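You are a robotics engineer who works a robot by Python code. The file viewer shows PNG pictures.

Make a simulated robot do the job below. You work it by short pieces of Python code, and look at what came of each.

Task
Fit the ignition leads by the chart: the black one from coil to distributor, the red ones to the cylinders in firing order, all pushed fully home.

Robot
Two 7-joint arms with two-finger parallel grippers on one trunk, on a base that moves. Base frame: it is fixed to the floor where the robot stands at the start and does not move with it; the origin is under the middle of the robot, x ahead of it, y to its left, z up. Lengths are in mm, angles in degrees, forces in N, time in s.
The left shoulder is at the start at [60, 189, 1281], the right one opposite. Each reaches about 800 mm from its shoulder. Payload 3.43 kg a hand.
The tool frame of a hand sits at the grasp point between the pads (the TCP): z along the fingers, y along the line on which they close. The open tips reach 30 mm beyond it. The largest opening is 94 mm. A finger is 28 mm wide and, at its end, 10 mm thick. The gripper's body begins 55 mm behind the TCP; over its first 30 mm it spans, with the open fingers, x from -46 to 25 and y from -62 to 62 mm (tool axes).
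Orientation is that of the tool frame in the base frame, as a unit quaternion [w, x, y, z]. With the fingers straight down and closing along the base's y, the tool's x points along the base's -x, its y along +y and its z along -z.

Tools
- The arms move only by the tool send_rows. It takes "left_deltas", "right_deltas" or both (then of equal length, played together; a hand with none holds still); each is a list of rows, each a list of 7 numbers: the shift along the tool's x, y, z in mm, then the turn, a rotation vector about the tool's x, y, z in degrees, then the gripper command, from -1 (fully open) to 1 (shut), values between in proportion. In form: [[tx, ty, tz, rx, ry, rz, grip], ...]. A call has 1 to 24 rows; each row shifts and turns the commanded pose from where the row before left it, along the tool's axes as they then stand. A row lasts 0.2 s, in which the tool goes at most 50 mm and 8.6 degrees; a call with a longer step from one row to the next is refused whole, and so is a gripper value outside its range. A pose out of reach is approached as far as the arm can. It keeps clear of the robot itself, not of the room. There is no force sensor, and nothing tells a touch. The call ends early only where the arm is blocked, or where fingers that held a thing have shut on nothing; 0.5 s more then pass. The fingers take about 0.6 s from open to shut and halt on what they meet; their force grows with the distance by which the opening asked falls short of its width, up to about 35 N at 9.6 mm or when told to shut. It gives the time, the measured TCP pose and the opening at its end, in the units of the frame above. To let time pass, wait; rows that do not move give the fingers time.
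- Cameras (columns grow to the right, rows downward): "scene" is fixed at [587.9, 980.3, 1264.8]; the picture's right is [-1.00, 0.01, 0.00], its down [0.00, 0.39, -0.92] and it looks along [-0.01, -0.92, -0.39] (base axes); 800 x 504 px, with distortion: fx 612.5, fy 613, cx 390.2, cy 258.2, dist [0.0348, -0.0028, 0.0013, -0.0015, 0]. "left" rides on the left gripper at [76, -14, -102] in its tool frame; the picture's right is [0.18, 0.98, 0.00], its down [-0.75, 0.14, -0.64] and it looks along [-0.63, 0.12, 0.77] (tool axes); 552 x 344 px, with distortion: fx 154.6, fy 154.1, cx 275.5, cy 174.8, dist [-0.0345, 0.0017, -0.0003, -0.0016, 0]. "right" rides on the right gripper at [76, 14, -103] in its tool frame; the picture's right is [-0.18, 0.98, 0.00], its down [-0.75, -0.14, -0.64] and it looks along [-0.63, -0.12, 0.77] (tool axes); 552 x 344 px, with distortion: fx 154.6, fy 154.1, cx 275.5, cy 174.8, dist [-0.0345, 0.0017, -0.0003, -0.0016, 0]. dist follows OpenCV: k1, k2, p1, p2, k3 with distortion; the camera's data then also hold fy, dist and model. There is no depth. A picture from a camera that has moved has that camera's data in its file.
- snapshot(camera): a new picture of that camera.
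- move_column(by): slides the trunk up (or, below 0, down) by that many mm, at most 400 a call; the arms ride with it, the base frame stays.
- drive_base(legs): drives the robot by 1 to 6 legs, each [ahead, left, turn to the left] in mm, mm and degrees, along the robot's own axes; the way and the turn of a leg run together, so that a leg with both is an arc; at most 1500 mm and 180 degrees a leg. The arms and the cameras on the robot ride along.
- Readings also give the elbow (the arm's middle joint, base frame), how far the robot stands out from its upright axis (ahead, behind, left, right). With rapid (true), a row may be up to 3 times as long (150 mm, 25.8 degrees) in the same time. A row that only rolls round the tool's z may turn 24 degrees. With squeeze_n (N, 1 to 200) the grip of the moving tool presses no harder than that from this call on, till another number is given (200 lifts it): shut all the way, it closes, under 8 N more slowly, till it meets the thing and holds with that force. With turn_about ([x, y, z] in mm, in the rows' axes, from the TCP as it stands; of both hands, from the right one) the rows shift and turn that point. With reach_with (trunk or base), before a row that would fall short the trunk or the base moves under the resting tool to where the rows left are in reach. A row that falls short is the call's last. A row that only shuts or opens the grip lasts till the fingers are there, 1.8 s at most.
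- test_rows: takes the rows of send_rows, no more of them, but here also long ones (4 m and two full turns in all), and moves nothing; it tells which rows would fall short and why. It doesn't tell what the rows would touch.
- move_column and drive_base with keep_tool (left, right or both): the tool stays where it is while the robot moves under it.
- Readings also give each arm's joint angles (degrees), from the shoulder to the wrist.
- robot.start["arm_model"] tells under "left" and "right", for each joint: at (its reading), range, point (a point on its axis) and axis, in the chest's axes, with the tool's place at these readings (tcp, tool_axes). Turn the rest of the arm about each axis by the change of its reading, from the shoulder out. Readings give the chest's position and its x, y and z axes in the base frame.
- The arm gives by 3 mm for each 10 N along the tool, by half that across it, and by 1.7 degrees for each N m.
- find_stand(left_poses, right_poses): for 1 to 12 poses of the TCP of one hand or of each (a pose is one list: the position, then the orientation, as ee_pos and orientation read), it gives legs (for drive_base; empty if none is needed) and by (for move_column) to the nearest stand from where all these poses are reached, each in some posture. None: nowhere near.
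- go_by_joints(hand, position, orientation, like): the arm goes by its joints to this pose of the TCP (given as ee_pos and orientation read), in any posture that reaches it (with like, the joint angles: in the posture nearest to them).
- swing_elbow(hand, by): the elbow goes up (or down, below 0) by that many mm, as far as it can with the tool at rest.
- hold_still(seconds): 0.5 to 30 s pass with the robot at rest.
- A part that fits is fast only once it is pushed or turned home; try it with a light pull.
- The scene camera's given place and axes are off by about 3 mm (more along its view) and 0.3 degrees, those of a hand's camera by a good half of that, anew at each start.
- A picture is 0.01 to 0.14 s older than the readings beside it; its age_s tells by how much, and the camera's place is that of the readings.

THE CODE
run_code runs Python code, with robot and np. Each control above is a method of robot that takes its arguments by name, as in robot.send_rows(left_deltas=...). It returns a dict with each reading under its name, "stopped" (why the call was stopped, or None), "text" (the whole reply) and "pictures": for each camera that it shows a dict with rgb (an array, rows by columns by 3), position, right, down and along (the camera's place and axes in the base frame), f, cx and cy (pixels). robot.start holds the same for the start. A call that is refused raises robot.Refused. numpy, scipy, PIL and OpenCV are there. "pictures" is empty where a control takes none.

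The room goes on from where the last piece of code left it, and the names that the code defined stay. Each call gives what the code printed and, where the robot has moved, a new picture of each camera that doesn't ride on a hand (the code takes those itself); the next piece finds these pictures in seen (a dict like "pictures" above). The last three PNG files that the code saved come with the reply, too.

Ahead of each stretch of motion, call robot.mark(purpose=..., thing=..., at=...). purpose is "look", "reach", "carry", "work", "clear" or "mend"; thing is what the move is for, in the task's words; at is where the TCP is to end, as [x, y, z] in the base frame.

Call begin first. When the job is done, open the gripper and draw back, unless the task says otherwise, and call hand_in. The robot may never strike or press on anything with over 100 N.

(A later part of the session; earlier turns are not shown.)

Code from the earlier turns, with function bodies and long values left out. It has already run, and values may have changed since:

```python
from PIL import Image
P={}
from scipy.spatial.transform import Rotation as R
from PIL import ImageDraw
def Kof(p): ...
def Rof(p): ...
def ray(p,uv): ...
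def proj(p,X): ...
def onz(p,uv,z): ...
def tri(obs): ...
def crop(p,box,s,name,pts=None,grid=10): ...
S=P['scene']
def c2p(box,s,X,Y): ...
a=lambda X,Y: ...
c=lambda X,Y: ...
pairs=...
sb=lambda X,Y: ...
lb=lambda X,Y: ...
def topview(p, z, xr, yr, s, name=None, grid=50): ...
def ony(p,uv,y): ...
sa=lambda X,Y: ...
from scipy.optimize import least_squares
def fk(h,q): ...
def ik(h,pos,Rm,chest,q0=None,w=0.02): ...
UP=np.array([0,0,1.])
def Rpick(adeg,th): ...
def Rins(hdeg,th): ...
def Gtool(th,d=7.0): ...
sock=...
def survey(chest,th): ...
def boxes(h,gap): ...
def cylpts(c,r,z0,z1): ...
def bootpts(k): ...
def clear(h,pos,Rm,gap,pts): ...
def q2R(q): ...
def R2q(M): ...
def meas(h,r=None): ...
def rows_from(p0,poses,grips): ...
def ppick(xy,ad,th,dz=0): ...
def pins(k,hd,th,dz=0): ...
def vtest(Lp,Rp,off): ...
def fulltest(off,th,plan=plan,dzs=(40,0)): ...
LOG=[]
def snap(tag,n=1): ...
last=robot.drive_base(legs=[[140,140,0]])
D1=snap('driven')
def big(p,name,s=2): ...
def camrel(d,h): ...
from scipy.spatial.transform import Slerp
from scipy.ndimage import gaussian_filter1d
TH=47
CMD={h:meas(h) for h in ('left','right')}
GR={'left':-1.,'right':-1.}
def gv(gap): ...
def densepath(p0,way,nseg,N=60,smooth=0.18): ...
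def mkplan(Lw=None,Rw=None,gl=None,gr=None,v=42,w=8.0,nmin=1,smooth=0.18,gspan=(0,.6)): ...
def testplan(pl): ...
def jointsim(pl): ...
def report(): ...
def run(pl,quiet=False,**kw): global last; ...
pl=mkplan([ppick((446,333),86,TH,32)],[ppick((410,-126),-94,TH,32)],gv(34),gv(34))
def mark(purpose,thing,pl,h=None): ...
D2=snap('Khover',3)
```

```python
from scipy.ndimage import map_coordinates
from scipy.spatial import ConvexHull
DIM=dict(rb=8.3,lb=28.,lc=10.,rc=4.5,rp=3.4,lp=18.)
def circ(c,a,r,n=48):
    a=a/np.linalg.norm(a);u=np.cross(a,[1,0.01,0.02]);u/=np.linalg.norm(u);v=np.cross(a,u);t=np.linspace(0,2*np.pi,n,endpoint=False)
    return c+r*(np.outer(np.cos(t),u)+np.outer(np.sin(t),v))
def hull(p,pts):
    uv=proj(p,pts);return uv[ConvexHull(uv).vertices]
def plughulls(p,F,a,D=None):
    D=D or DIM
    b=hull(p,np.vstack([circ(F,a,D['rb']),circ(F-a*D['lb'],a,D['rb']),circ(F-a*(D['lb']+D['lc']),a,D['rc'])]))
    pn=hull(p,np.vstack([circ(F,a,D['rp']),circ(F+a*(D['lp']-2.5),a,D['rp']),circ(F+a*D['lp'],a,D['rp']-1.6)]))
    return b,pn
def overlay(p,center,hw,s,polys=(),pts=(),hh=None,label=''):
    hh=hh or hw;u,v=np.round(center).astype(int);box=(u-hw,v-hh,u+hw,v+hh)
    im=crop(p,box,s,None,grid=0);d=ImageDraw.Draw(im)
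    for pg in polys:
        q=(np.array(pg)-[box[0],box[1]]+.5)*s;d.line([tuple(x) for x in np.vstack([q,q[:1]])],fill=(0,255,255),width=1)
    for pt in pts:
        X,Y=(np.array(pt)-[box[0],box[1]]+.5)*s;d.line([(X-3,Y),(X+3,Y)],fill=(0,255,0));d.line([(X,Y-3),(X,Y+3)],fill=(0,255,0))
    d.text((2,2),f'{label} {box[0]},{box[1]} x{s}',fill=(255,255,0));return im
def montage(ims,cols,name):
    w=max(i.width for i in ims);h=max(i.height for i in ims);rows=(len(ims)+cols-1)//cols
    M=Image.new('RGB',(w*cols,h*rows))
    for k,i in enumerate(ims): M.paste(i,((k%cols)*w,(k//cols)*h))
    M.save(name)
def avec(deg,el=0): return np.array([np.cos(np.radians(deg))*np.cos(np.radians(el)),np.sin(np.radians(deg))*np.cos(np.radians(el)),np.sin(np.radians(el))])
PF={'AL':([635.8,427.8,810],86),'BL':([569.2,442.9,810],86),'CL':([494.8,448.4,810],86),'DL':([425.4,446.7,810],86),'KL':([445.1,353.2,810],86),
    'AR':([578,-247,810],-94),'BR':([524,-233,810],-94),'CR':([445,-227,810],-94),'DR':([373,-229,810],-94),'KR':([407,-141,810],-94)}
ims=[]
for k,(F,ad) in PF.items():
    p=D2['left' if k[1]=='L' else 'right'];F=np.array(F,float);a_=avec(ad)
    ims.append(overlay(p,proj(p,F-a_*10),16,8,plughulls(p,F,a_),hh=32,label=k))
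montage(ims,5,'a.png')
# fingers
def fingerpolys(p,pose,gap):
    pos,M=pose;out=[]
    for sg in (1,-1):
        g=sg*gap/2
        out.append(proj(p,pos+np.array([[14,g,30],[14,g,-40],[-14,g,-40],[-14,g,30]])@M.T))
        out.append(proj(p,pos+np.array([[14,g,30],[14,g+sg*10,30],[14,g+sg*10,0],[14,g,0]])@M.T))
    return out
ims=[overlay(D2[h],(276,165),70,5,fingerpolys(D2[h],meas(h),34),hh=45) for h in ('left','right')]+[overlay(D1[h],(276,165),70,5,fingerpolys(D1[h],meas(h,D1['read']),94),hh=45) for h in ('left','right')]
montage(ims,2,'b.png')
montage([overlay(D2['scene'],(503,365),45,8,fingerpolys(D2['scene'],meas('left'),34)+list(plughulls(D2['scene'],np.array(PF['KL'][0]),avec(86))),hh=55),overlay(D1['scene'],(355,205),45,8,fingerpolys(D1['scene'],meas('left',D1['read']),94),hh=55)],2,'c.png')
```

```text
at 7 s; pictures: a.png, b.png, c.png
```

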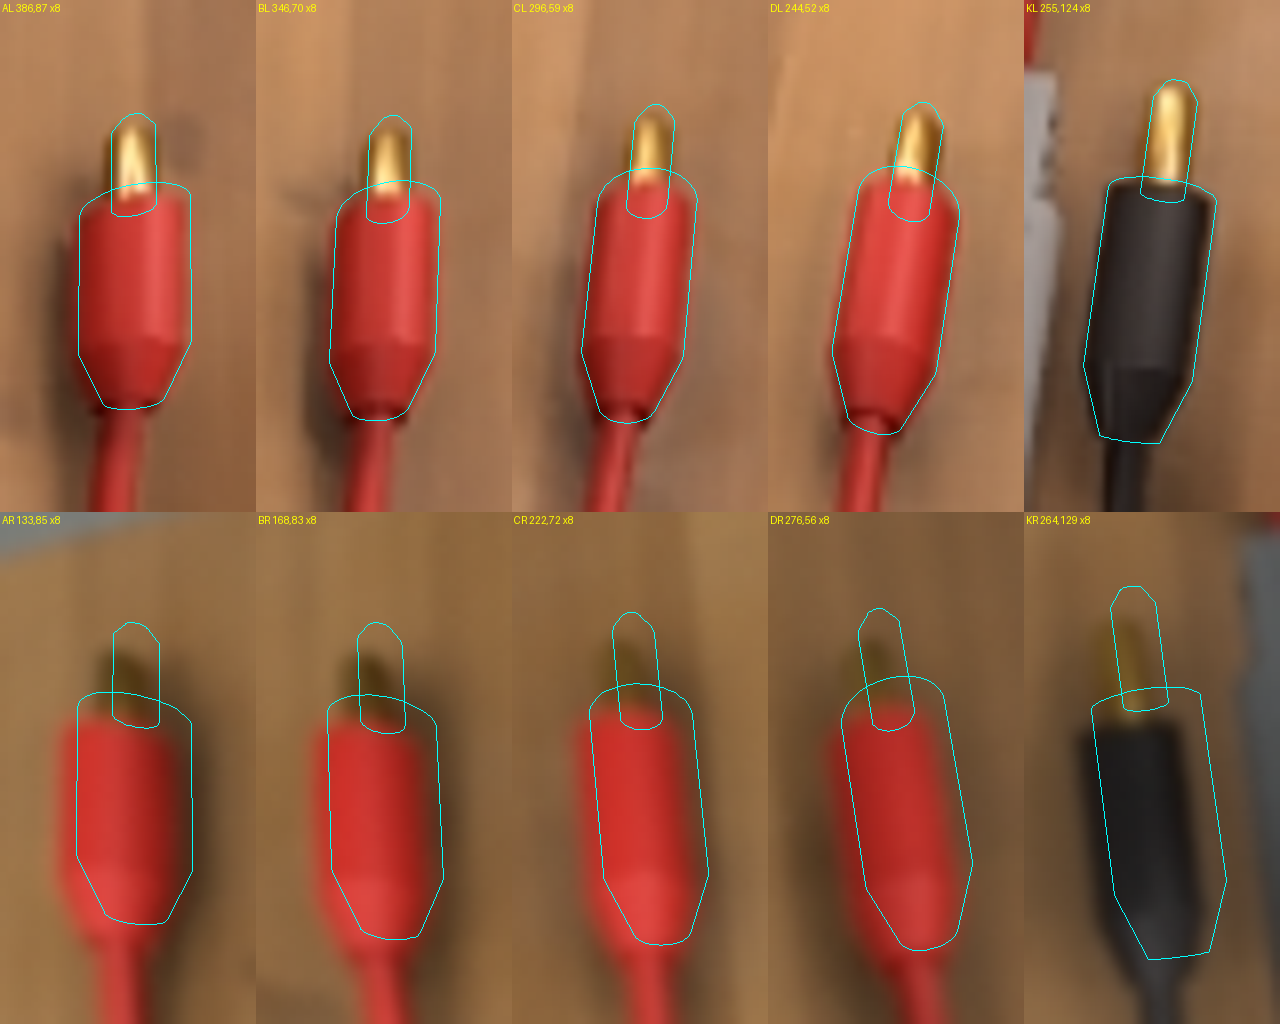

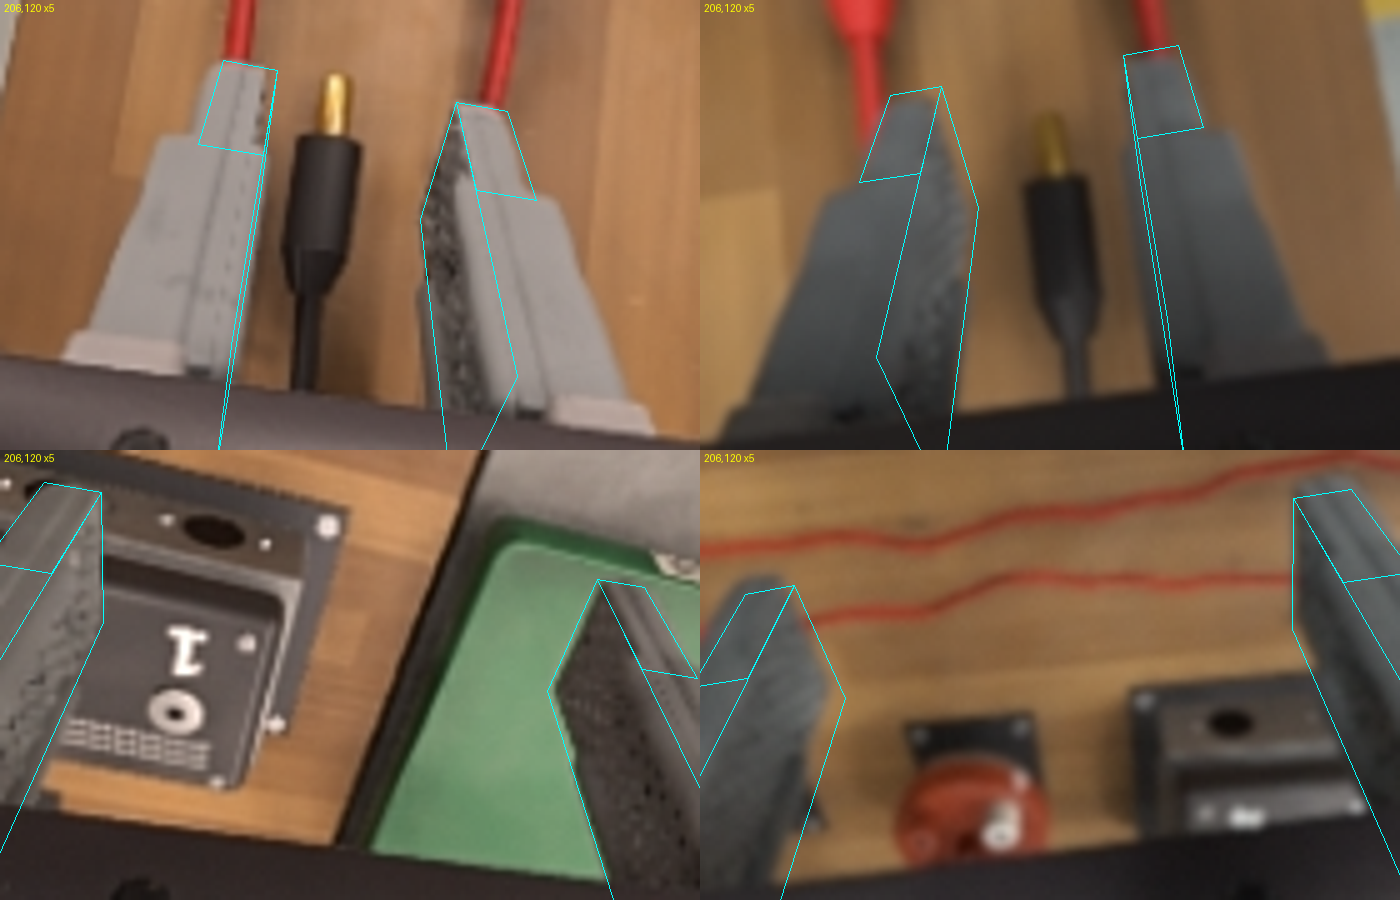

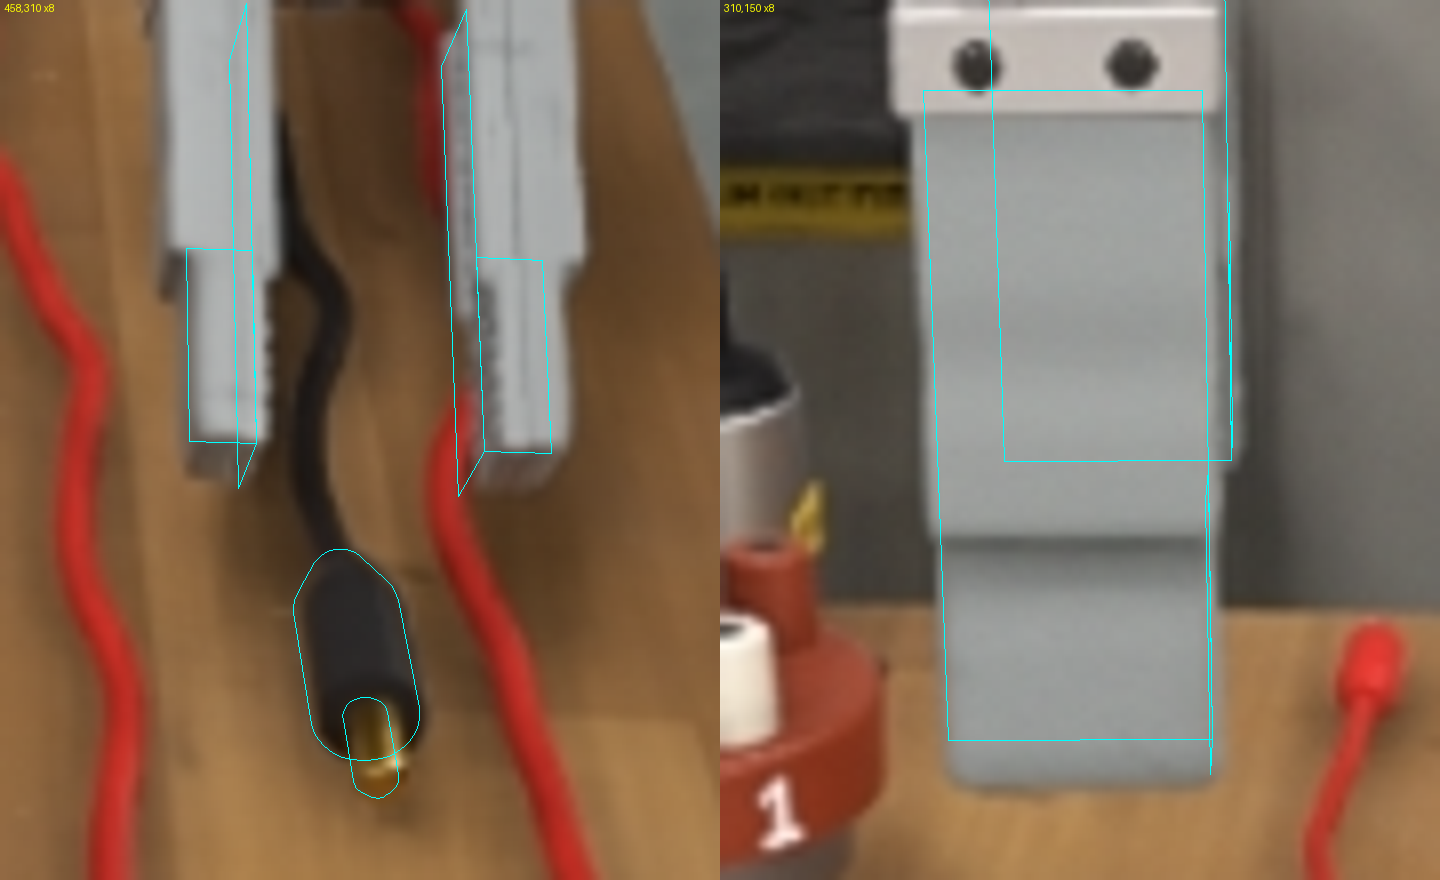

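```python
from scipy.special import erf
DIM=dict(rb=8.0,lb=26.,lc=11.,rc=5.0,rp=3.3,lp=18.)
def sdist(poly,pts):
    e=np.roll(poly,-1,0)-poly;n=np.stack([e[:,1],-e[:,0]],1);n/=np.linalg.norm(n,axis=1)[:,None]+1e-12
    return np.einsum('pkd,kd->pk',pts[:,None,:]-poly[None],n).max(1)
def feat(rgb,kind):
    f=rgb.astype(float)
    if kind=='red': return (f[...,0]-f[...,1])/(f[...,0]+10)
    if kind=='black': return -(f[...,0]-f[...,2])/(f[...,0]+40)
    if kind=='dark': return -f.mean(-1)/255
def fitboot(p,F,ad,kind,fitang=True):
    F=np.array(F,float);b,_=plughulls(p,F,avec(ad));lo=np.floor(b.min(0)-6).astype(int);hi=np.ceil(b.max(0)+6).astype(int)
    H,W=p['rgb'].shape[:2]
    if lo.min()<0 or hi[0]>=W or hi[1]>=H: return None
    x=np.zeros(3)
    for it in range(3):
        a_=avec(ad+x[2]);C=F-avec(ad)*15;b,_=plughulls(p,C+a_*15,a_);b=b+x[:2]
        lo=np.maximum(np.floor(b.min(0)-6).astype(int),0);hi=np.minimum(np.ceil(b.max(0)+6).astype(int),[W,H])
        U,V=np.meshgrid(np.arange(lo[0],hi[0]),np.arange(lo[1],hi[1]));pts=np.stack([U.ravel(),V.ravel()],1).astype(float)
        m=sdist(b,pts)<(5 if it==0 else 3);pts=pts[m];y=feat(p['rgb'],kind)[V.ravel()[m],U.ravel()[m]]
        def res(z):
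            a_=avec(ad+z[2]);Fz=C+a_*15;b,_=plughulls(p,Fz,a_);cb=hull(p,np.vstack([circ(Fz-a_*30,a_,3),circ(Fz-a_*70,a_,3)]))
            d=np.minimum(sdist(b,pts-z[:2]),sdist(cb,pts-z[:2]));cov=.5*(1-erf((d-z[4])/abs(z[3])/1.414))
            A=np.stack([cov,1-cov],1);co=np.linalg.lstsq(A,y,rcond=None)[0];return np.r_[A@co-y,z[2]*(0.01 if fitang else 10),0.1*z[4],0.1*(z[3]-1)]
        s=least_squares(res,np.r_[x,1.0,0],diff_step=None,x_scale=1.0);x=s.x[:3]
    return proj(p,C)+x[:2],ad+x[2],s.x[3:]
for k in PF:
    if k[1]=='R': PF[k]=(list(np.array(PF[k][0])+[1.5,3,0]),PF[k][1])
D0=LOG[0]
OBS=[] # (logindex,cam,name,uv,sigma)
for i,d in enumerate(LOG):
    for c in ('scene','left','right'):
        if c=='scene' and i!=0: continue
        for k,(F,ad) in PF.items():
            if i==2 and c[0].upper()!=k[1]: continue
            if (i,c,k)==(1,'right','AR'): continue
            if (np.array(F)-d[c]['position'])@d[c]['along']<50: continue
            r=fitboot(d[c],F,ad,'black' if k[0]=='K' else 'red',fitang=(i==2))
            if r is None: continue
            print(i,c,k,r[0]-proj(d[c],np.array(F)-15*avec(ad)),round(r[1],1),r[2]);OBS.append((i,c,k,r[0],0.25))
```

```text
0 scene AL [ 1.47 -1.34] 86.0 [1.57 0.46]
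0 scene BL [ 0.47 -1.52] 86.0 [1.61 0.5 ]
0 scene CL [ 0.45 -2.44] 86.0 [2.17 0.43]
0 scene DL [ 0.03 -1.98] 86.0 [1.79 0.19]
0 scene KL [-0.3  -4.58] 86.0 [ 2.22 -1.56]
0 scene AR [0.51 1.66] -94.0 [1.15 0.4 ]
0 scene BR [0.82 1.42] -94.0 [1.11 0.38]
0 scene CR [0.58 1.21] -94.0 [1.24 0.47]
0 scene DR [0.44 1.24] -94.0 [1.16 0.45]
0 scene KR [0.24 0.98] -94.0 [ 1.57 -0.77]
0 left AL [-1.46 -0.12] 86.0 [0.95 0.34]
0 left BL [-1.54  0.06] 86.0 [0.84 0.35]
0 left CL [-1.39 -0.06] 86.0 [0.83 0.43]
0 left DL [-1.31  0.07] 86.0 [0.75 0.4 ]
0 left KL [-1.25 -0.1 ] 86.0 [ 1.4  -0.92]
0 left AR [ 1.24 -0.59] -94.0 [1.04 0.47]
0 left BR [ 1.22 -0.76] -94.0 [1.01 0.46]
0 left CR [ 1.53 -0.34] -94.0 [1.17 0.61]
0 right AL [-1.29 -0.63] 86.0 [1.38 0.02]
0 right BL [-1.33 -0.68] 86.0 [1.34 0.06]
0 right CL [-1.26 -1.02] 86.0 [1.29 0.25]
0 right DL [-1.04 -1.13] 86.0 [1.28 0.11]
0 right KL [-1.56 -1.19] 86.0 [ 1.56 -0.93]
0 right AR [-0.32 -0.78] -94.0 [1.41 0.13]
0 right BR [-0.39 -0.89] -94.0 [1.34 0.11]
0 right CR [-0.4  -0.85] -94.0 [1.37 0.49]
0 right DR [-0.2  -0.82] -94.0 [1.4  0.38]
0 right KR [ 0.14 -1.16] -94.0 [ 1.46 -0.98]
1 left AL [-1.09 -0.57] 86.0 [0.86 0.35]
1 left BL [-1.25 -0.25] 86.0 [0.78 0.34]
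1 left CL [-1.23 -0.53] 86.0 [0.91 0.48]
1 right AL [-1.58 -0.55] 86.0 [1.32 0.1 ]
1 right BL [-1.39 -0.6 ] 86.0 [1.22 0.15]
1 right CL [-1.32 -1.11] 86.0 [1.22 0.26]
1 right DL [-0.94 -1.32] 86.0 [1.11 0.24]
1 right KL [-1.28 -1.42] 86.0 [ 1.4  -1.24]
1 right BR [-0.31 -1.5 ] -94.0 [1.38 0.49]
1 right CR [-0.3  -1.42] -94.0 [1.4  0.61]
1 right DR [ 0.25 -1.41] -94.0 [1.3 0.6]
1 right KR [ 0.31 -1.38] -94.0 [ 1.53 -1.07]
2 left AL [-0.95  1.89] 83.9 [0.92 0.52]
2 left BL [-0.58  1.95] 85.1 [0.82 0.52]
2 left CL [-0.6   1.76] 84.9 [0.7  0.46]
2 left DL [-0.35  1.59] 85.3 [0.7  0.43]
2 left KL [-0.61  1.15] 86.2 [ 1.31 -0.78]
2 right AR [-0.95  1.57] -93.7 [1.23 0.8 ]
2 right BR [-0.68  1.38] -93.2 [1.24 0.76]
2 right CR [-0.83  1.17] -94.6 [1.24 0.86]
2 right DR [-1.02  1.86] -94.6 [1.32 0.79]
2 right KR [-1.33  2.02] -94.5 [ 1.51 -0.77]
at 7 s; pictures: none, as the robot has not moved
```

```python
def fithole(p,X,r=4.2,ro=8.0,init=None):
    X=np.array(X,float);e=hull(p,circ(X,UP,r));eo=hull(p,circ(X,UP,ro));x=np.zeros(2) if init is None else np.array(init)-proj(p,X)
    img=p['rgb'][...,0].astype(float)*.6+p['rgb'][...,1]*.4
    for it in range(4):
        lo=eo.min(0)+x;hi=eo.max(0)+x;U,V=np.meshgrid(np.arange(lo[0],hi[0],.25),np.arange(lo[1],hi[1],.25));pts=np.stack([U.ravel(),V.ravel()],1)
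        pts=pts[sdist(eo,pts-x)<0];y=map_coordinates(img,[pts[:,1],pts[:,0]],order=3)
        def res(z):
            cov=.5*(1-erf(sdist(e,pts-z[:2])/abs(z[2])/1.414));A=np.stack([cov,1-cov],1);co=np.linalg.lstsq(A,y,rcond=None)[0];return np.r_[A@co-y,20*(z[2]-.8)]
        x=least_squares(res,np.r_[x,.8]).x[:2]
    return proj(p,X)+x
ims=[];HO=[]
for i,c,ks in ((0,'scene',['mid','p1','p2','p3','p4','c1','c2','c3','c4']),(0,'left',['mid','p1','p2','p3','p4']),(1,'left',['mid','p1','p2','p3','p4','c1','c3','c4'])):
    for k in ks:
        p=LOG[i][c];uv=fithole(p,sock[k]);HO.append((i,c,k,uv,0.25));print(i,c,k,uv-proj(p,sock[k]))
        ims.append(overlay(p,uv,12,8,[hull(p,circ(np.array(sock[k]),UP,10 if k[0]!='c' else 14))+uv-proj(p,sock[k])],[uv],label=k))
montage(ims,8,'a.png')
montage([crop(D1['left'],(185,120,235,180),10,None,grid=5),crop(D1['left'],(310,138,360,198),10,None,grid=5),crop(D2['left'],(230,125,280,185),10,None,grid=5),crop(D2['left'],(280,130,330,190),10,None,grid=5)],2,'b.png')
montage([crop(D1['right'],(190,138,240,198),10,None,grid=5),crop(D1['right'],(315,120,365,180),10,None,grid=5),crop(D2['right'],(220,130,270,190),10,None,grid=5),crop(D2['right'],(280,125,330,185),10,None,grid=5)],2,'c.png')
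```

```text
0 scene mid [-0.06  0.09]
0 scene p1 [0.08 0.17]
0 scene p2 [0.23 0.05]
0 scene p3 [0.07 0.45]
0 scene p4 [ 0.2  -0.04]
0 scene c1 [0.07 0.08]
0 scene c2 [-0.02  0.1 ]
0 scene c3 [-0.11  0.2 ]
0 scene c4 [0.   0.09]
0 left mid [0.18 0.43]
0 left p1 [-0.22  0.58]
0 left p2 [-0.06  0.39]
0 left p3 [0.02 0.51]
0 left p4 [-0.29  0.49]
1 left mid [ 0.03 -0.24]
1 left p1 [-0.33 -0.27]
1 left p2 [-0.19 -0.38]
1 left p3 [ 0.11 -0.24]
1 left p4 [-0.31 -0.11]
1 left c1 [-0.82  0.3 ]
1 left c3 [-0.43  0.05]
1 left c4 [-0.59  0.03]
at 7 s; pictures: a.png, b.png, c.png
```

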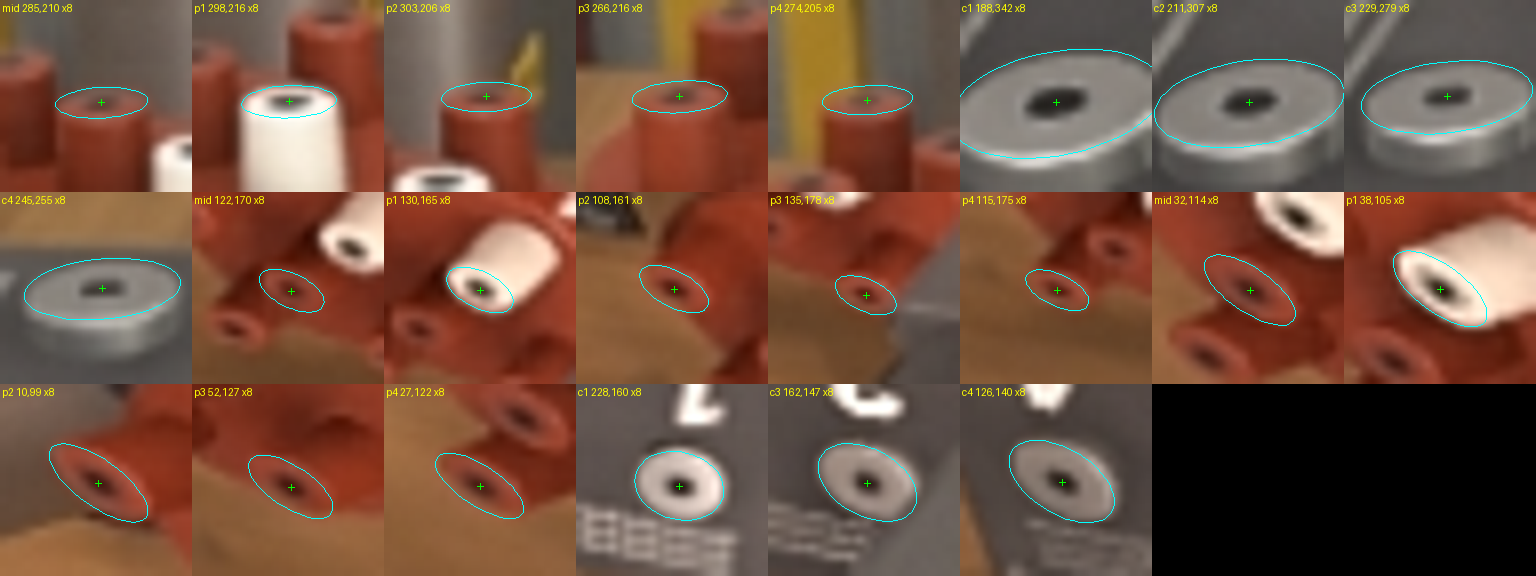

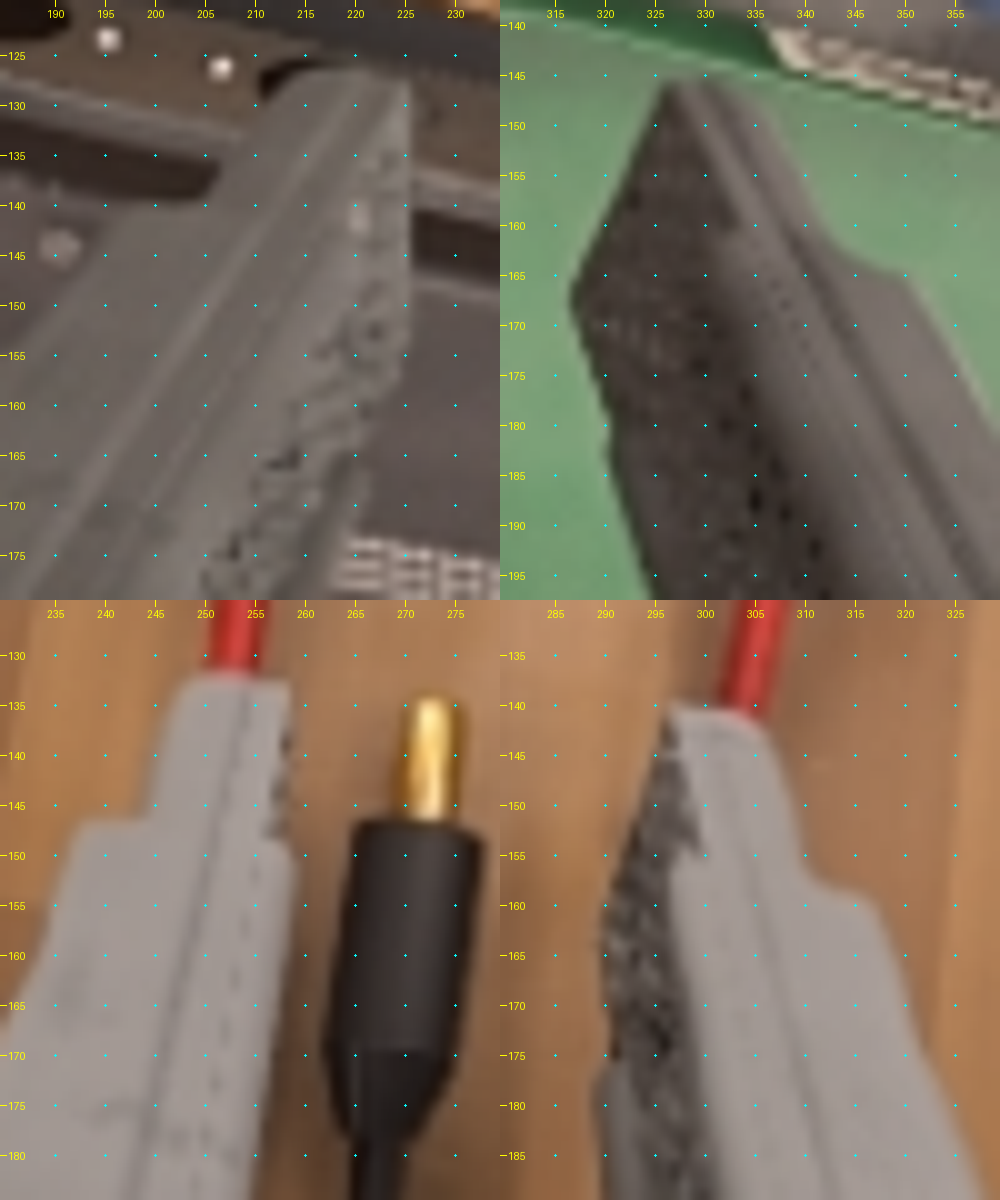

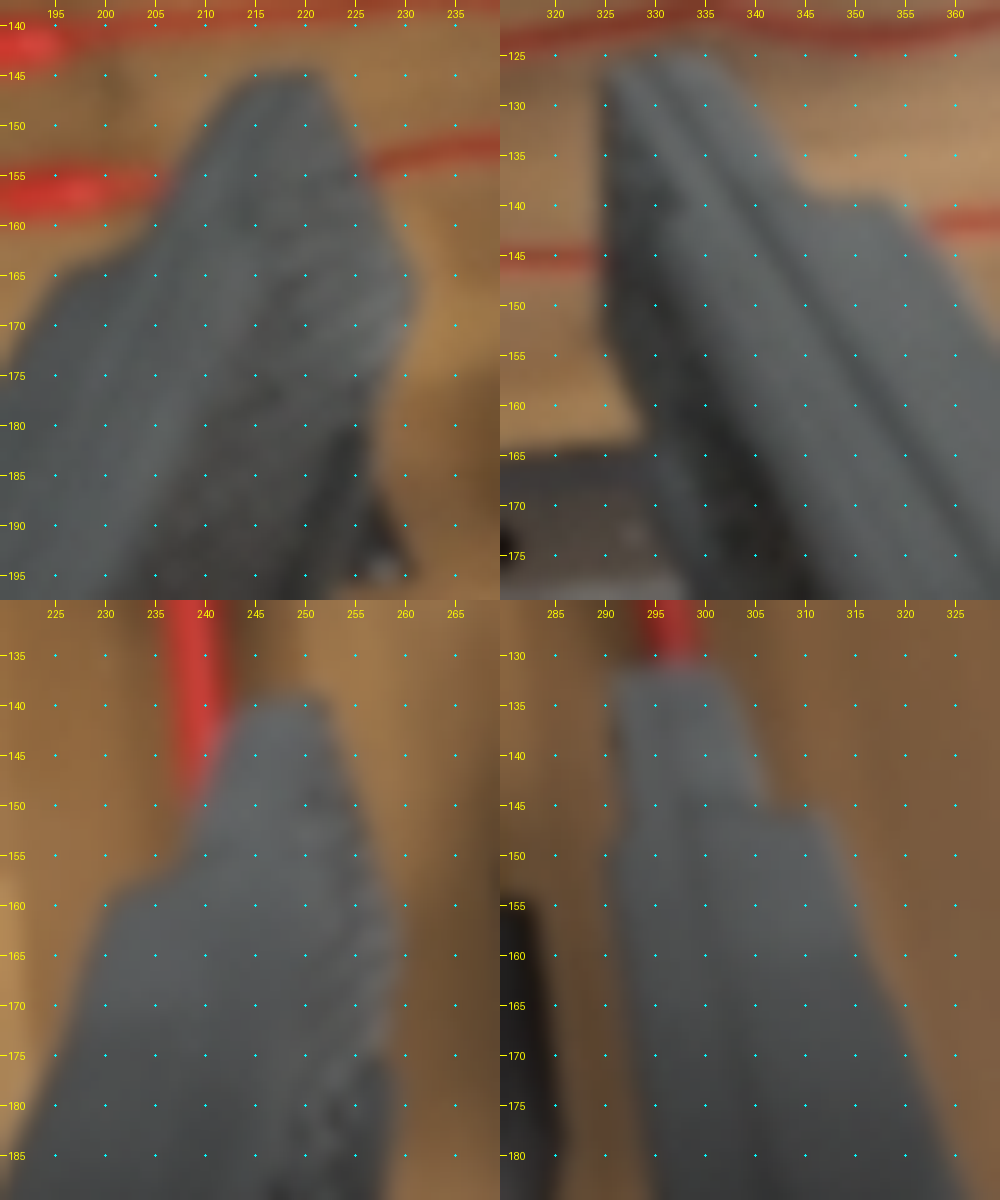

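```python
FING={'left':[((14,-47,30),(225.6,127.5)),((-14,-47,30),(225.7,153)),((14,47,30),(326.3,145.5)),((-14,47,30),(316.2,167.3)),((14,-17,30),(258.7,132.9)),((14,17,30),(296.5,139.5)),((-14,17,30),(289.3,164))],
 'right':[((14,-47,30),(221.7,144.3)),((-14,-47,30),(231.9,166.5)),((14,47,30),(324.5,125.5)),((-14,47,30),(324.5,152)),((14,-17,30),(252,138)),((14,17,30),(290.5,131.3)),((-14,-17,30),(260,162.5))]}
SF=[(2,'left',(14,17,30),(491.3,364.5)),(2,'left',(14,-17,30),(520,365.4)),(1,'left',(-14,56.5,30),(338,248.3)),(1,'left',(14,56.5,30),(372.5,248.3))]
ALL=[(i,c,k,np.array(uv),(0.6 if k[0]=='K' and i<2 else s),np.zeros(3)) for i,c,k,uv,s in OBS+HO if not(c=='scene' and k.endswith('L'))]
for k,uv in {'AL':sb(124,424),'BL':sb(484,477),'CL':sb(896,492),'KL':sb(1078,177),'DL':sb(1278,487)}.items(): ALL.append((0,'scene',k,np.array(uv),0.5,15*avec(85.5)))
ALL+= [(0,'scene','coil',np.array(pairs['coil'][0]),.4,np.zeros(3)),(0,'left','coil',np.array(pairs['coil'][1]),1.,np.zeros(3))]
PT={k:np.array(F,float)-15*avec(ad) for k,(F,ad) in PF.items()};PT.update({k:np.array(v,float) for k,v in sock.items()})
def fproj(p,pos,Rc,X):
    Xc=(np.atleast_2d(X)-pos)@Rc.T;x=Xc[:,0]/Xc[:,2];y=Xc[:,1]/Xc[:,2];r2=x*x+y*y;k1,k2,p1,p2,k3=p['dist'];f=1+k1*r2+k2*r2*r2
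    return np.stack([p['f']*(x*f+2*p1*x*y+p2*(r2+2*x*x))+p['cx'],p['fy']*(y*f+p1*(r2+2*y*y)+2*p2*x*y)+p['cy']],1)
rv=lambda v:R.from_rotvec(np.radians(v)).as_matrix()
def nominal():
    global NOM
    NOM={}
    for h in ('left','right'):
        rel=[camrel(d,h) for d in LOG];t0=np.array([76,-14,-102.] if h=='left' else [76,14,-103.])
        NOM[h]=((np.sum([r[0] for r in rel],0)+2*t0)/(len(rel)+2),R.from_matrix([r[1] for r in rel]).mean().as_matrix())
def fused(d,h):
    p,M=meas(h,d['read']);t,Rc=NOM[h];M2=Rof(d[h]).T@Rc;Mm=R.from_matrix([M,M2]).mean([1,2]).as_matrix();return (p+d[h]['position']-Mm@t)/2,Mm
def BA(verbose=True):
    global CAL,POSE
    nominal();names=list(PT);views=sorted({(o[0],o[1]) for o in ALL if o[1]!='scene'}|{(o[0],o[1]) for o in SF});F0={v:fused(LOG[v[0]],v[1]) for v in views};Rs=Rof(S)
    def unpack(x):
        cal={'scene':(S['position']+x[:3],rv(x[3:6])@Rs)}
        for j,h in enumerate(('left','right')): cal[h]=(NOM[h][0]+x[6+6*j:9+6*j],rv(x[9+6*j:12+6*j])@NOM[h][1])
        po={v:(F0[v][0]+x[18+6*j:21+6*j],rv(x[21+6*j:24+6*j])@F0[v][1]) for j,v in enumerate(views)};o=18+6*len(views)
        return cal,po,{k:PT[k]+x[o+3*j:o+3*j+3] for j,k in enumerate(names)}
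    grp={}
    for o in ALL: grp.setdefault((o[0],o[1]),[]).append(o)
    def res(x):
        cal,po,pt=unpack(x);r=[]
        for (i,c),os_ in grp.items():
            if c=='scene': pos,Rc=cal[c]
            else: p,M=po[(i,c)];pos=p+M@cal[c][0];Rc=cal[c][1]@M.T
            r.append(((fproj(P[c],pos,Rc,np.array([pt[o[2]]+o[5] for o in os_]))-np.array([o[3] for o in os_]))/np.array([o[4] for o in os_])[:,None]).ravel())
        for h in FING: r.append(((fproj(P[h],*cal[h],np.array([f[0] for f in FING[h]],float))-np.array([f[1] for f in FING[h]]))/0.6).ravel())
        for i,h,X,uv in SF: p,M=po[(i,h)];r.append((fproj(S,*cal['scene'],p+M@np.array(X))[0]-uv)/0.8)
        r+=[x[:3]/3.5,x[3:6]/.3,x[6:9]/1.8,x[9:12]/.18,x[12:15]/1.8,x[15:18]/.18]
        for j in range(len(views)): r+=[x[18+6*j:21+6*j]/.65,x[21+6*j:24+6*j]/.07]
        zs=np.array([pt[k][2] for k in PF]);r.append((zs-zs.mean())/.1)
        for g in (['mid','p1','p2','p3','p4'],['c1','c2','c3','c4']):
            zs=np.array([pt[k][2] for k in g]);r.append((zs-zs.mean())/.05)
        r+=[(pt['c1']+pt['c3']-2*pt['c2'])/.1,(pt['c2']+pt['c4']-2*pt['c3'])/.1]
        for j,k in enumerate(('p3','p4','p2')): r.append((pt[k]-pt['mid']-rv([0,0,-90*(j+1)])@(pt['p1']-pt['mid']))/.1)
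        return np.concatenate(r)
    s=least_squares(res,np.zeros(18+6*len(views)+3*len(names)),loss='soft_l1',f_scale=1.5,max_nfev=25)
    CAL,POSE,pt=unpack(s.x);PT.update(pt)
    if verbose:
        sd=np.sqrt(np.diag(np.linalg.inv(s.jac.T@s.jac)))
        print('rms',np.sqrt(np.mean(s.fun**2)),'cal',s.x[:18].reshape(3,6));o=18+6*len(views)
        for j,v in enumerate(views): print(v,s.x[18+6*j:24+6*j],POSE[v][0])
        for j,k in enumerate(names): print(k,PT[k],sd[o+3*j:o+3*j+3])
BA()
print(CAL['left'][0],CAL['right'][0],CMD['left'][0],CMD['right'][0])
```

```text
rms 0.4649347293348461 cal [[ 0.64 -0.54  0.49  0.01  0.04 -0.27]
 [ 0.23 -0.01  0.23  0.06 -0.03  0.11]
 [-2.51  0.87  2.65  0.07 -0.04 -0.04]]
(0, 'left') [-0.22  0.26  0.03  0.01  0.    0.03] [ 475.    310.21 1105.09]
(0, 'right') [ 0.11  0.28 -0.09  0.03 -0.   -0.01] [ 281.22  -55.21 1148.65]
(1, 'left') [ 0.12  0.09 -0.34 -0.05 -0.01  0.01] [ 614.94  449.72 1103.86]
(1, 'right') [-0.06 -0.13  0.35 -0.03 -0.    0.03] [ 420.81   84.57 1148.81]
(2, 'left') [ 0.05 -1.51 -0.14 -0.01 -0.01 -0.03] [444.35 317.82 866.91]
(2, 'right') [-0.02  0.37  0.18 -0.   -0.02 -0.  ] [ 408.93 -114.58  864.95]
AL [635.64 409.27 807.86] [0.67 0.61 0.68]
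BL [569.2  424.56 807.86] [0.58 0.59 0.68]
CL [494.19 430.29 807.88] [0.53 0.59 0.68]
DL [424.65 429.14 807.88] [0.52 0.64 0.68]
KL [444.24 335.56 807.87] [0.53 0.6  0.68]
AR [ 580.39 -226.98  807.85] [0.83 0.84 0.68]
BR [ 526.05 -213.22  807.87] [0.73 0.77 0.68]
CR [ 447.72 -207.54  807.87] [0.65 0.75 0.68]
DR [ 376.5  -208.57  807.87] [0.63 0.77 0.68]
KR [ 410.7  -121.28  807.87] [0.61 0.65 0.68]
mid [745.   -31.76 904.33] [0.83 0.91 0.81]
coil [ 751.7  -209.31  924.55] [1.45 4.24 1.77]
p1 [720.31  -3.01 904.33] [0.8  0.88 0.81]
p3 [773.75  -7.06 904.33] [0.88 0.91 0.81]
p4 [769.66 -60.51 904.33] [0.91 0.98 0.81]
p2 [716.26 -56.45 904.33] [0.83 0.96 0.81]
c1 [796.28 393.9  902.76] [0.88 0.8  0.8 ]
c2 [790.51 314.3  902.76] [0.83 0.75 0.8 ]
c3 [784.73 234.7  902.76] [0.82 0.78 0.8 ]
c4 [778.95 155.1  902.76] [0.84 0.88 0.8 ]
[  76.86  -14.14 -102.42] [ 73.76  15.19 -99.54] [445.14 320.64 865.7 ] [ 410.86 -113.64  865.7 ]
at 7 s; pictures: none, as the robot has not moved
```

```python
def cp(d,c,pose=None):
    p=dict(d[c])
    if c=='scene': pos,Rc=CAL['scene']
    else:
        i=[k for k,x in enumerate(LOG) if x is d][0]
        t,M=pose or POSE.get((i,c)) or fused(d,c);pos=t+M@CAL[c][0];Rc=CAL[c][1]@M.T
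    p['position']=pos;p['right'],p['down'],p['along']=Rc;return p
ims=[topview(cp(D0,'left'),804,(400,500),(290,380),5,grid=10),topview(cp(D0,'scene'),804,(400,500),(290,380),5,grid=10),topview(cp(D2,'left'),808,(400,500),(290,380),5,grid=10),
     topview(cp(D1,'right'),804,(360,460),(-160,-70),5,grid=10),topview(cp(D0,'scene'),804,(360,460),(-160,-70),5,grid=10),topview(cp(D2,'right'),808,(360,460),(-160,-70),5,grid=10)]
montage(ims,3,'a.png')
```

```text
at 7 s; pictures: a.png
```

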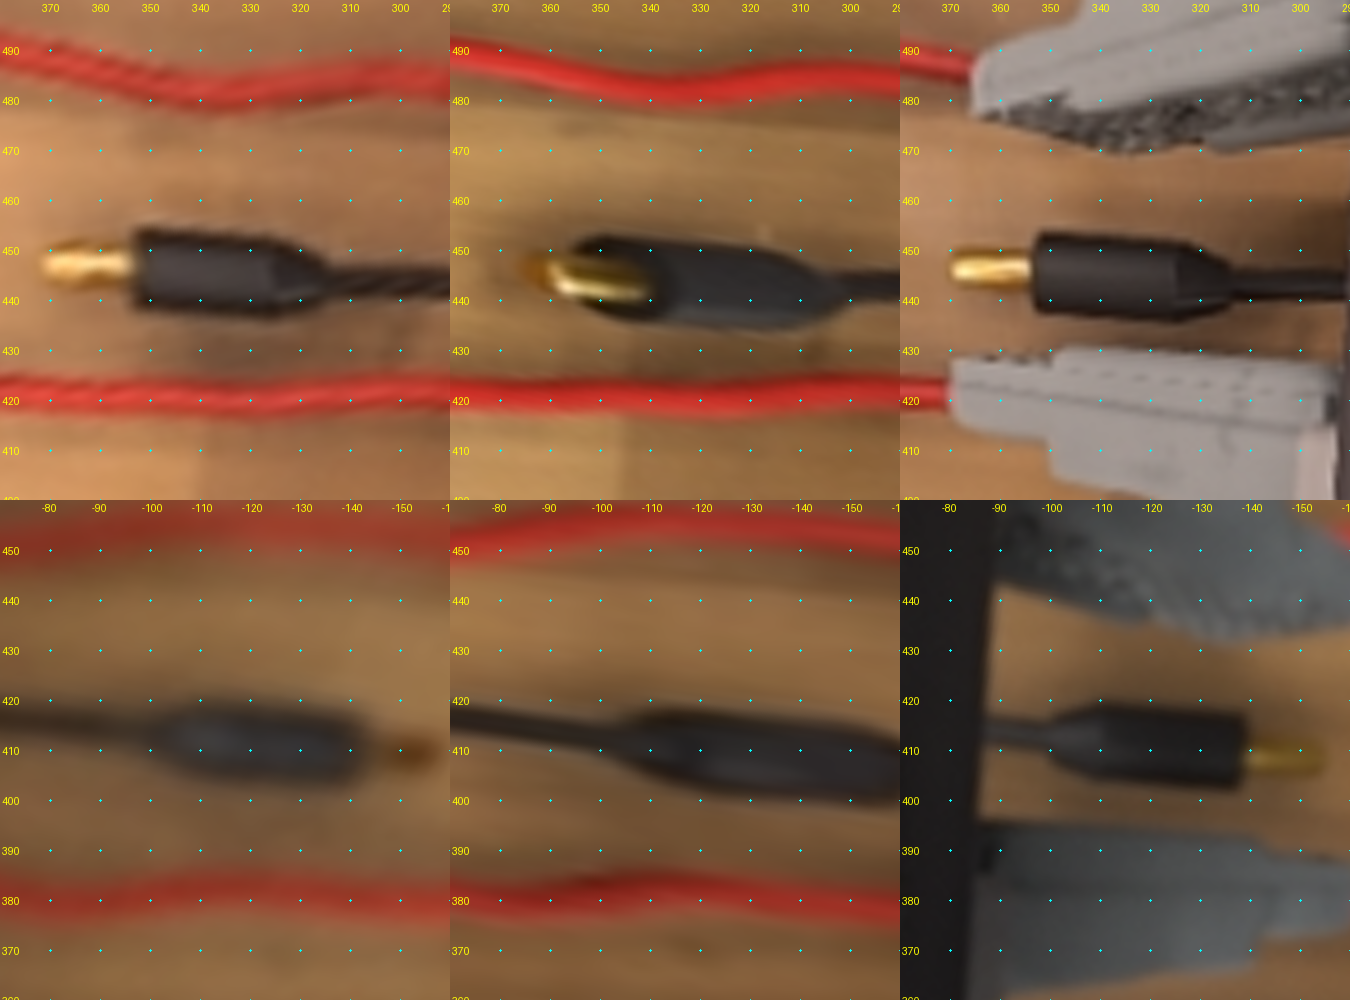

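```python
DIM=dict(rb=8.0,lb=28.,lc=12.,rc=4.8,rp=3.3,lp=17.)
for h in FING: FING[h]=[((X[0],np.sign(X[1])*(round(abs(X[1])/30-17/30)*30+17+0.9),X[2]),uv) for X,uv in FING[h]]
SF=[(2,'left',(14,17.9,30),(491.3,364.5)),(2,'left',(14,-17.9,30),(520,365.4)),(1,'left',(-14,57.5,30),(338,248.3)),(1,'left',(14,57.5,30),(372.5,248.3))]
AD={'AL':84.5,'BL':85.3,'CL':85.2,'DL':85.5,'KL':86,'AR':-94,'BR':-93.7,'CR':-94.4,'DR':-94.4,'KR':-94.3}
NEW=[]
for o in ALL:
    i,c,k,uv,s,off=o
    if k in PF and not off.any():
        r=fitboot(cp(LOG[i],c),PT[k]+16.5*avec(AD[k]),AD[k],'black' if k[0]=='K' else 'red',fitang=False)
        if r is None: continue
        o=(i,c,k,r[0],s,off)
    NEW.append(o)
ALL=NEW
BA()
print(CAL['left'][0],CAL['right'][0],CMD['left'][0],CMD['right'][0])
ims=[]
for k in PF:
    p=cp(D2,'left' if k[1]=='L' else 'right');a_=avec(AD[k]);F=PT[k]+15*a_
    ims.append(overlay(p,proj(p,F-a_*10),16,8,plughulls(p,F,a_),hh=32,label=k))
montage(ims,5,'a.png')
```

```text
rms 0.3414834173562365 cal [[ 0.68  0.81  0.94 -0.04  0.03 -0.28]
 [ 0.92 -0.09 -0.78  0.1  -0.05  0.12]
 [-1.67  1.05  1.34  0.11 -0.03 -0.05]]
(0, 'left') [-0.12  0.33  0.1   0.01  0.01  0.02] [ 475.1   310.27 1105.15]
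(0, 'right') [ 0.2   0.28 -0.22  0.02 -0.   -0.01] [ 281.31  -55.21 1148.52]
(1, 'left') [ 0.21  0.18 -0.02 -0.03 -0.02  0.01] [ 615.03  449.81 1104.18]
(1, 'right') [ 0.13 -0.11  0.18 -0.03 -0.01  0.03] [ 420.99   84.59 1148.64]
(2, 'left') [-0.16 -1.17 -0.09 -0.01  0.   -0.03] [444.15 318.16 866.95]
(2, 'right') [-0.29  0.07  0.02 -0.   -0.   -0.01] [ 408.67 -114.88  864.79]
AL [635.73 410.16 808.69] [0.66 0.59 0.65]
BL [569.18 425.42 808.69] [0.58 0.57 0.65]
CL [494.07 431.17 808.71] [0.53 0.57 0.65]
DL [424.47 429.98 808.7 ] [0.52 0.61 0.65]
KL [444.14 336.22 808.69] [0.52 0.57 0.65]
AR [ 580.35 -227.81  808.68] [0.83 0.81 0.65]
BR [ 525.9  -213.99  808.69] [0.73 0.75 0.65]
CR [ 447.44 -208.24  808.7 ] [0.66 0.72 0.66]
DR [ 376.04 -209.28  808.69] [0.63 0.74 0.65]
KR [ 410.37 -121.79  808.7 ] [0.62 0.62 0.65]
mid [745.13 -32.08 905.07] [0.83 0.91 0.79]
coil [ 751.79 -209.66  925.49] [1.45 4.23 1.76]
p1 [720.42  -3.3  905.07] [0.8  0.87 0.79]
p3 [773.92  -7.35 905.06] [0.88 0.9  0.79]
p4 [769.83 -60.86 905.07] [0.91 0.97 0.79]
p2 [716.36 -56.8  905.07] [0.83 0.95 0.79]
c1 [796.59 394.12 903.18] [0.88 0.8  0.77]
c2 [790.82 314.3  903.18] [0.83 0.74 0.77]
c3 [785.06 234.47 903.18] [0.82 0.77 0.77]
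c4 [779.29 154.64 903.19] [0.84 0.87 0.77]
[  77.56  -14.22 -103.44] [  74.61   15.37 -100.85] [445.14 320.64 865.7 ] [ 410.86 -113.64  865.7 ]
at 7 s; pictures: a.png
```

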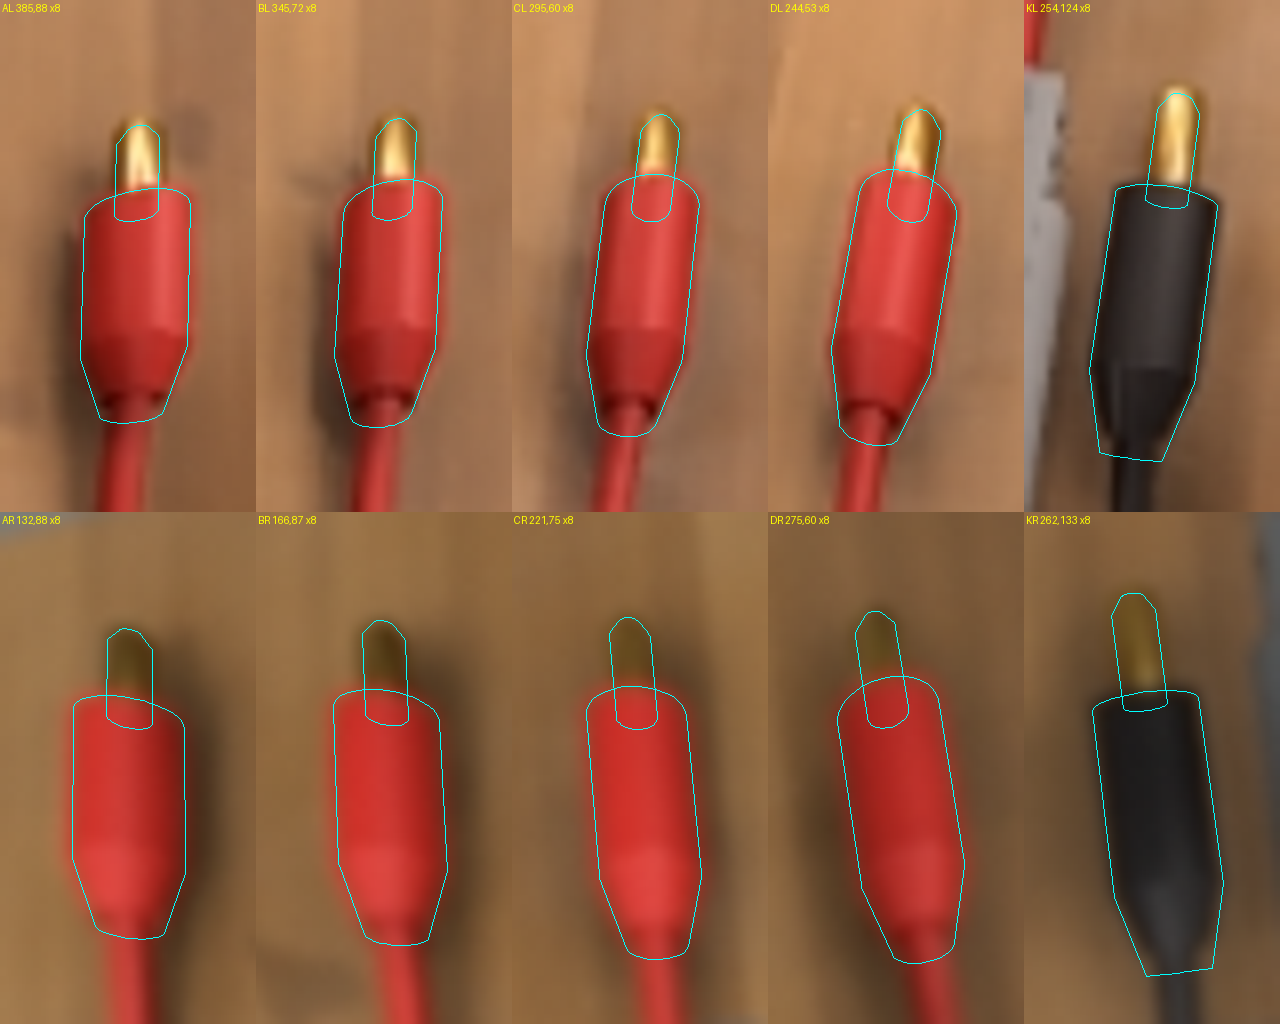

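```python
DIM=dict(rb=8.0,lb=28.,lc=10.,rc=5.0,rp=3.4,lp=17.)
ERR={h:POSE[(2,h)][0]-CMD[h][0] for h in CMD}
def grasp(k,h,dz=0,dx=0,f=15.3,lvl=20.5,th=None):
    th=th or TH;a_=avec(AD[k]);M=Rpick(AD[k],th);G=PT[k]+(f-lvl)*a_+[dx,0,dz+0.1]
    return G-M@Gtool(th)-ERR[h],M
pl=mkplan([grasp('KL','left',16,0.9,16),grasp('KL','left',0,0.9,16)],[grasp('KR','right',16,.3),grasp('KR','right',0,.3)],gv(19.5),gv(23.5),v=8,gspan=(0,.15))
print(testplan(pl))
mark('reach','black ignition lead',pl);run(pl)
D3=snap('Kdown',3)
for h in CMD: print(h,fused(D3,h)[0],fused(D3,h)[0]-CMD[h][0],ERR[h])
def handviews(d,ks,name='a.png'):
    ims=[]
    for h,k in ks.items():
        p=cp(d,h);a_=avec(AD[k]);ims.append(overlay(p,(276,155),35,8,plughulls(p,PT[k]+15.5*a_,a_),hh=48,label=h))
    k=ks['left'];p=cp(d,'scene');ims.append(overlay(p,proj(p,PT[k])-[0,10],35,8,hh=48))
    montage(ims,3,name)
handviews(D3,{'left':'KL','right':'KR'})
```

```text
(6, 'every row is in reach')
left pos [444.6 321.8 832.6] err [-0.24 -0.05  1.36] rot [ 0.04  0.15 -0.  ] gap 19.3 q [-34.0, 68.0, 43.7, 75.7, -66.3, 43.6, 9.1]
right pos [ 413.6 -104.3  832.3] err [-0.58 -1.3  -1.1 ] rot [0.15 0.03 0.31] gap 24.2 q [-23.1, 66.5, 47.7, 80.4, -77.1, 41.9, 19.7]
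t 8.6 chest [142.6, 139.7, 1275.5] stopped None
left [444.51 321.35 832.9 ] [-0.33 -0.49  1.67] [-0.99 -2.48  1.25]
right [ 413.4 -103.5  832.6] [-0.79 -0.5  -0.81] [-2.19 -1.24 -0.91]
at 9 s; pictures: scene, a.png
```

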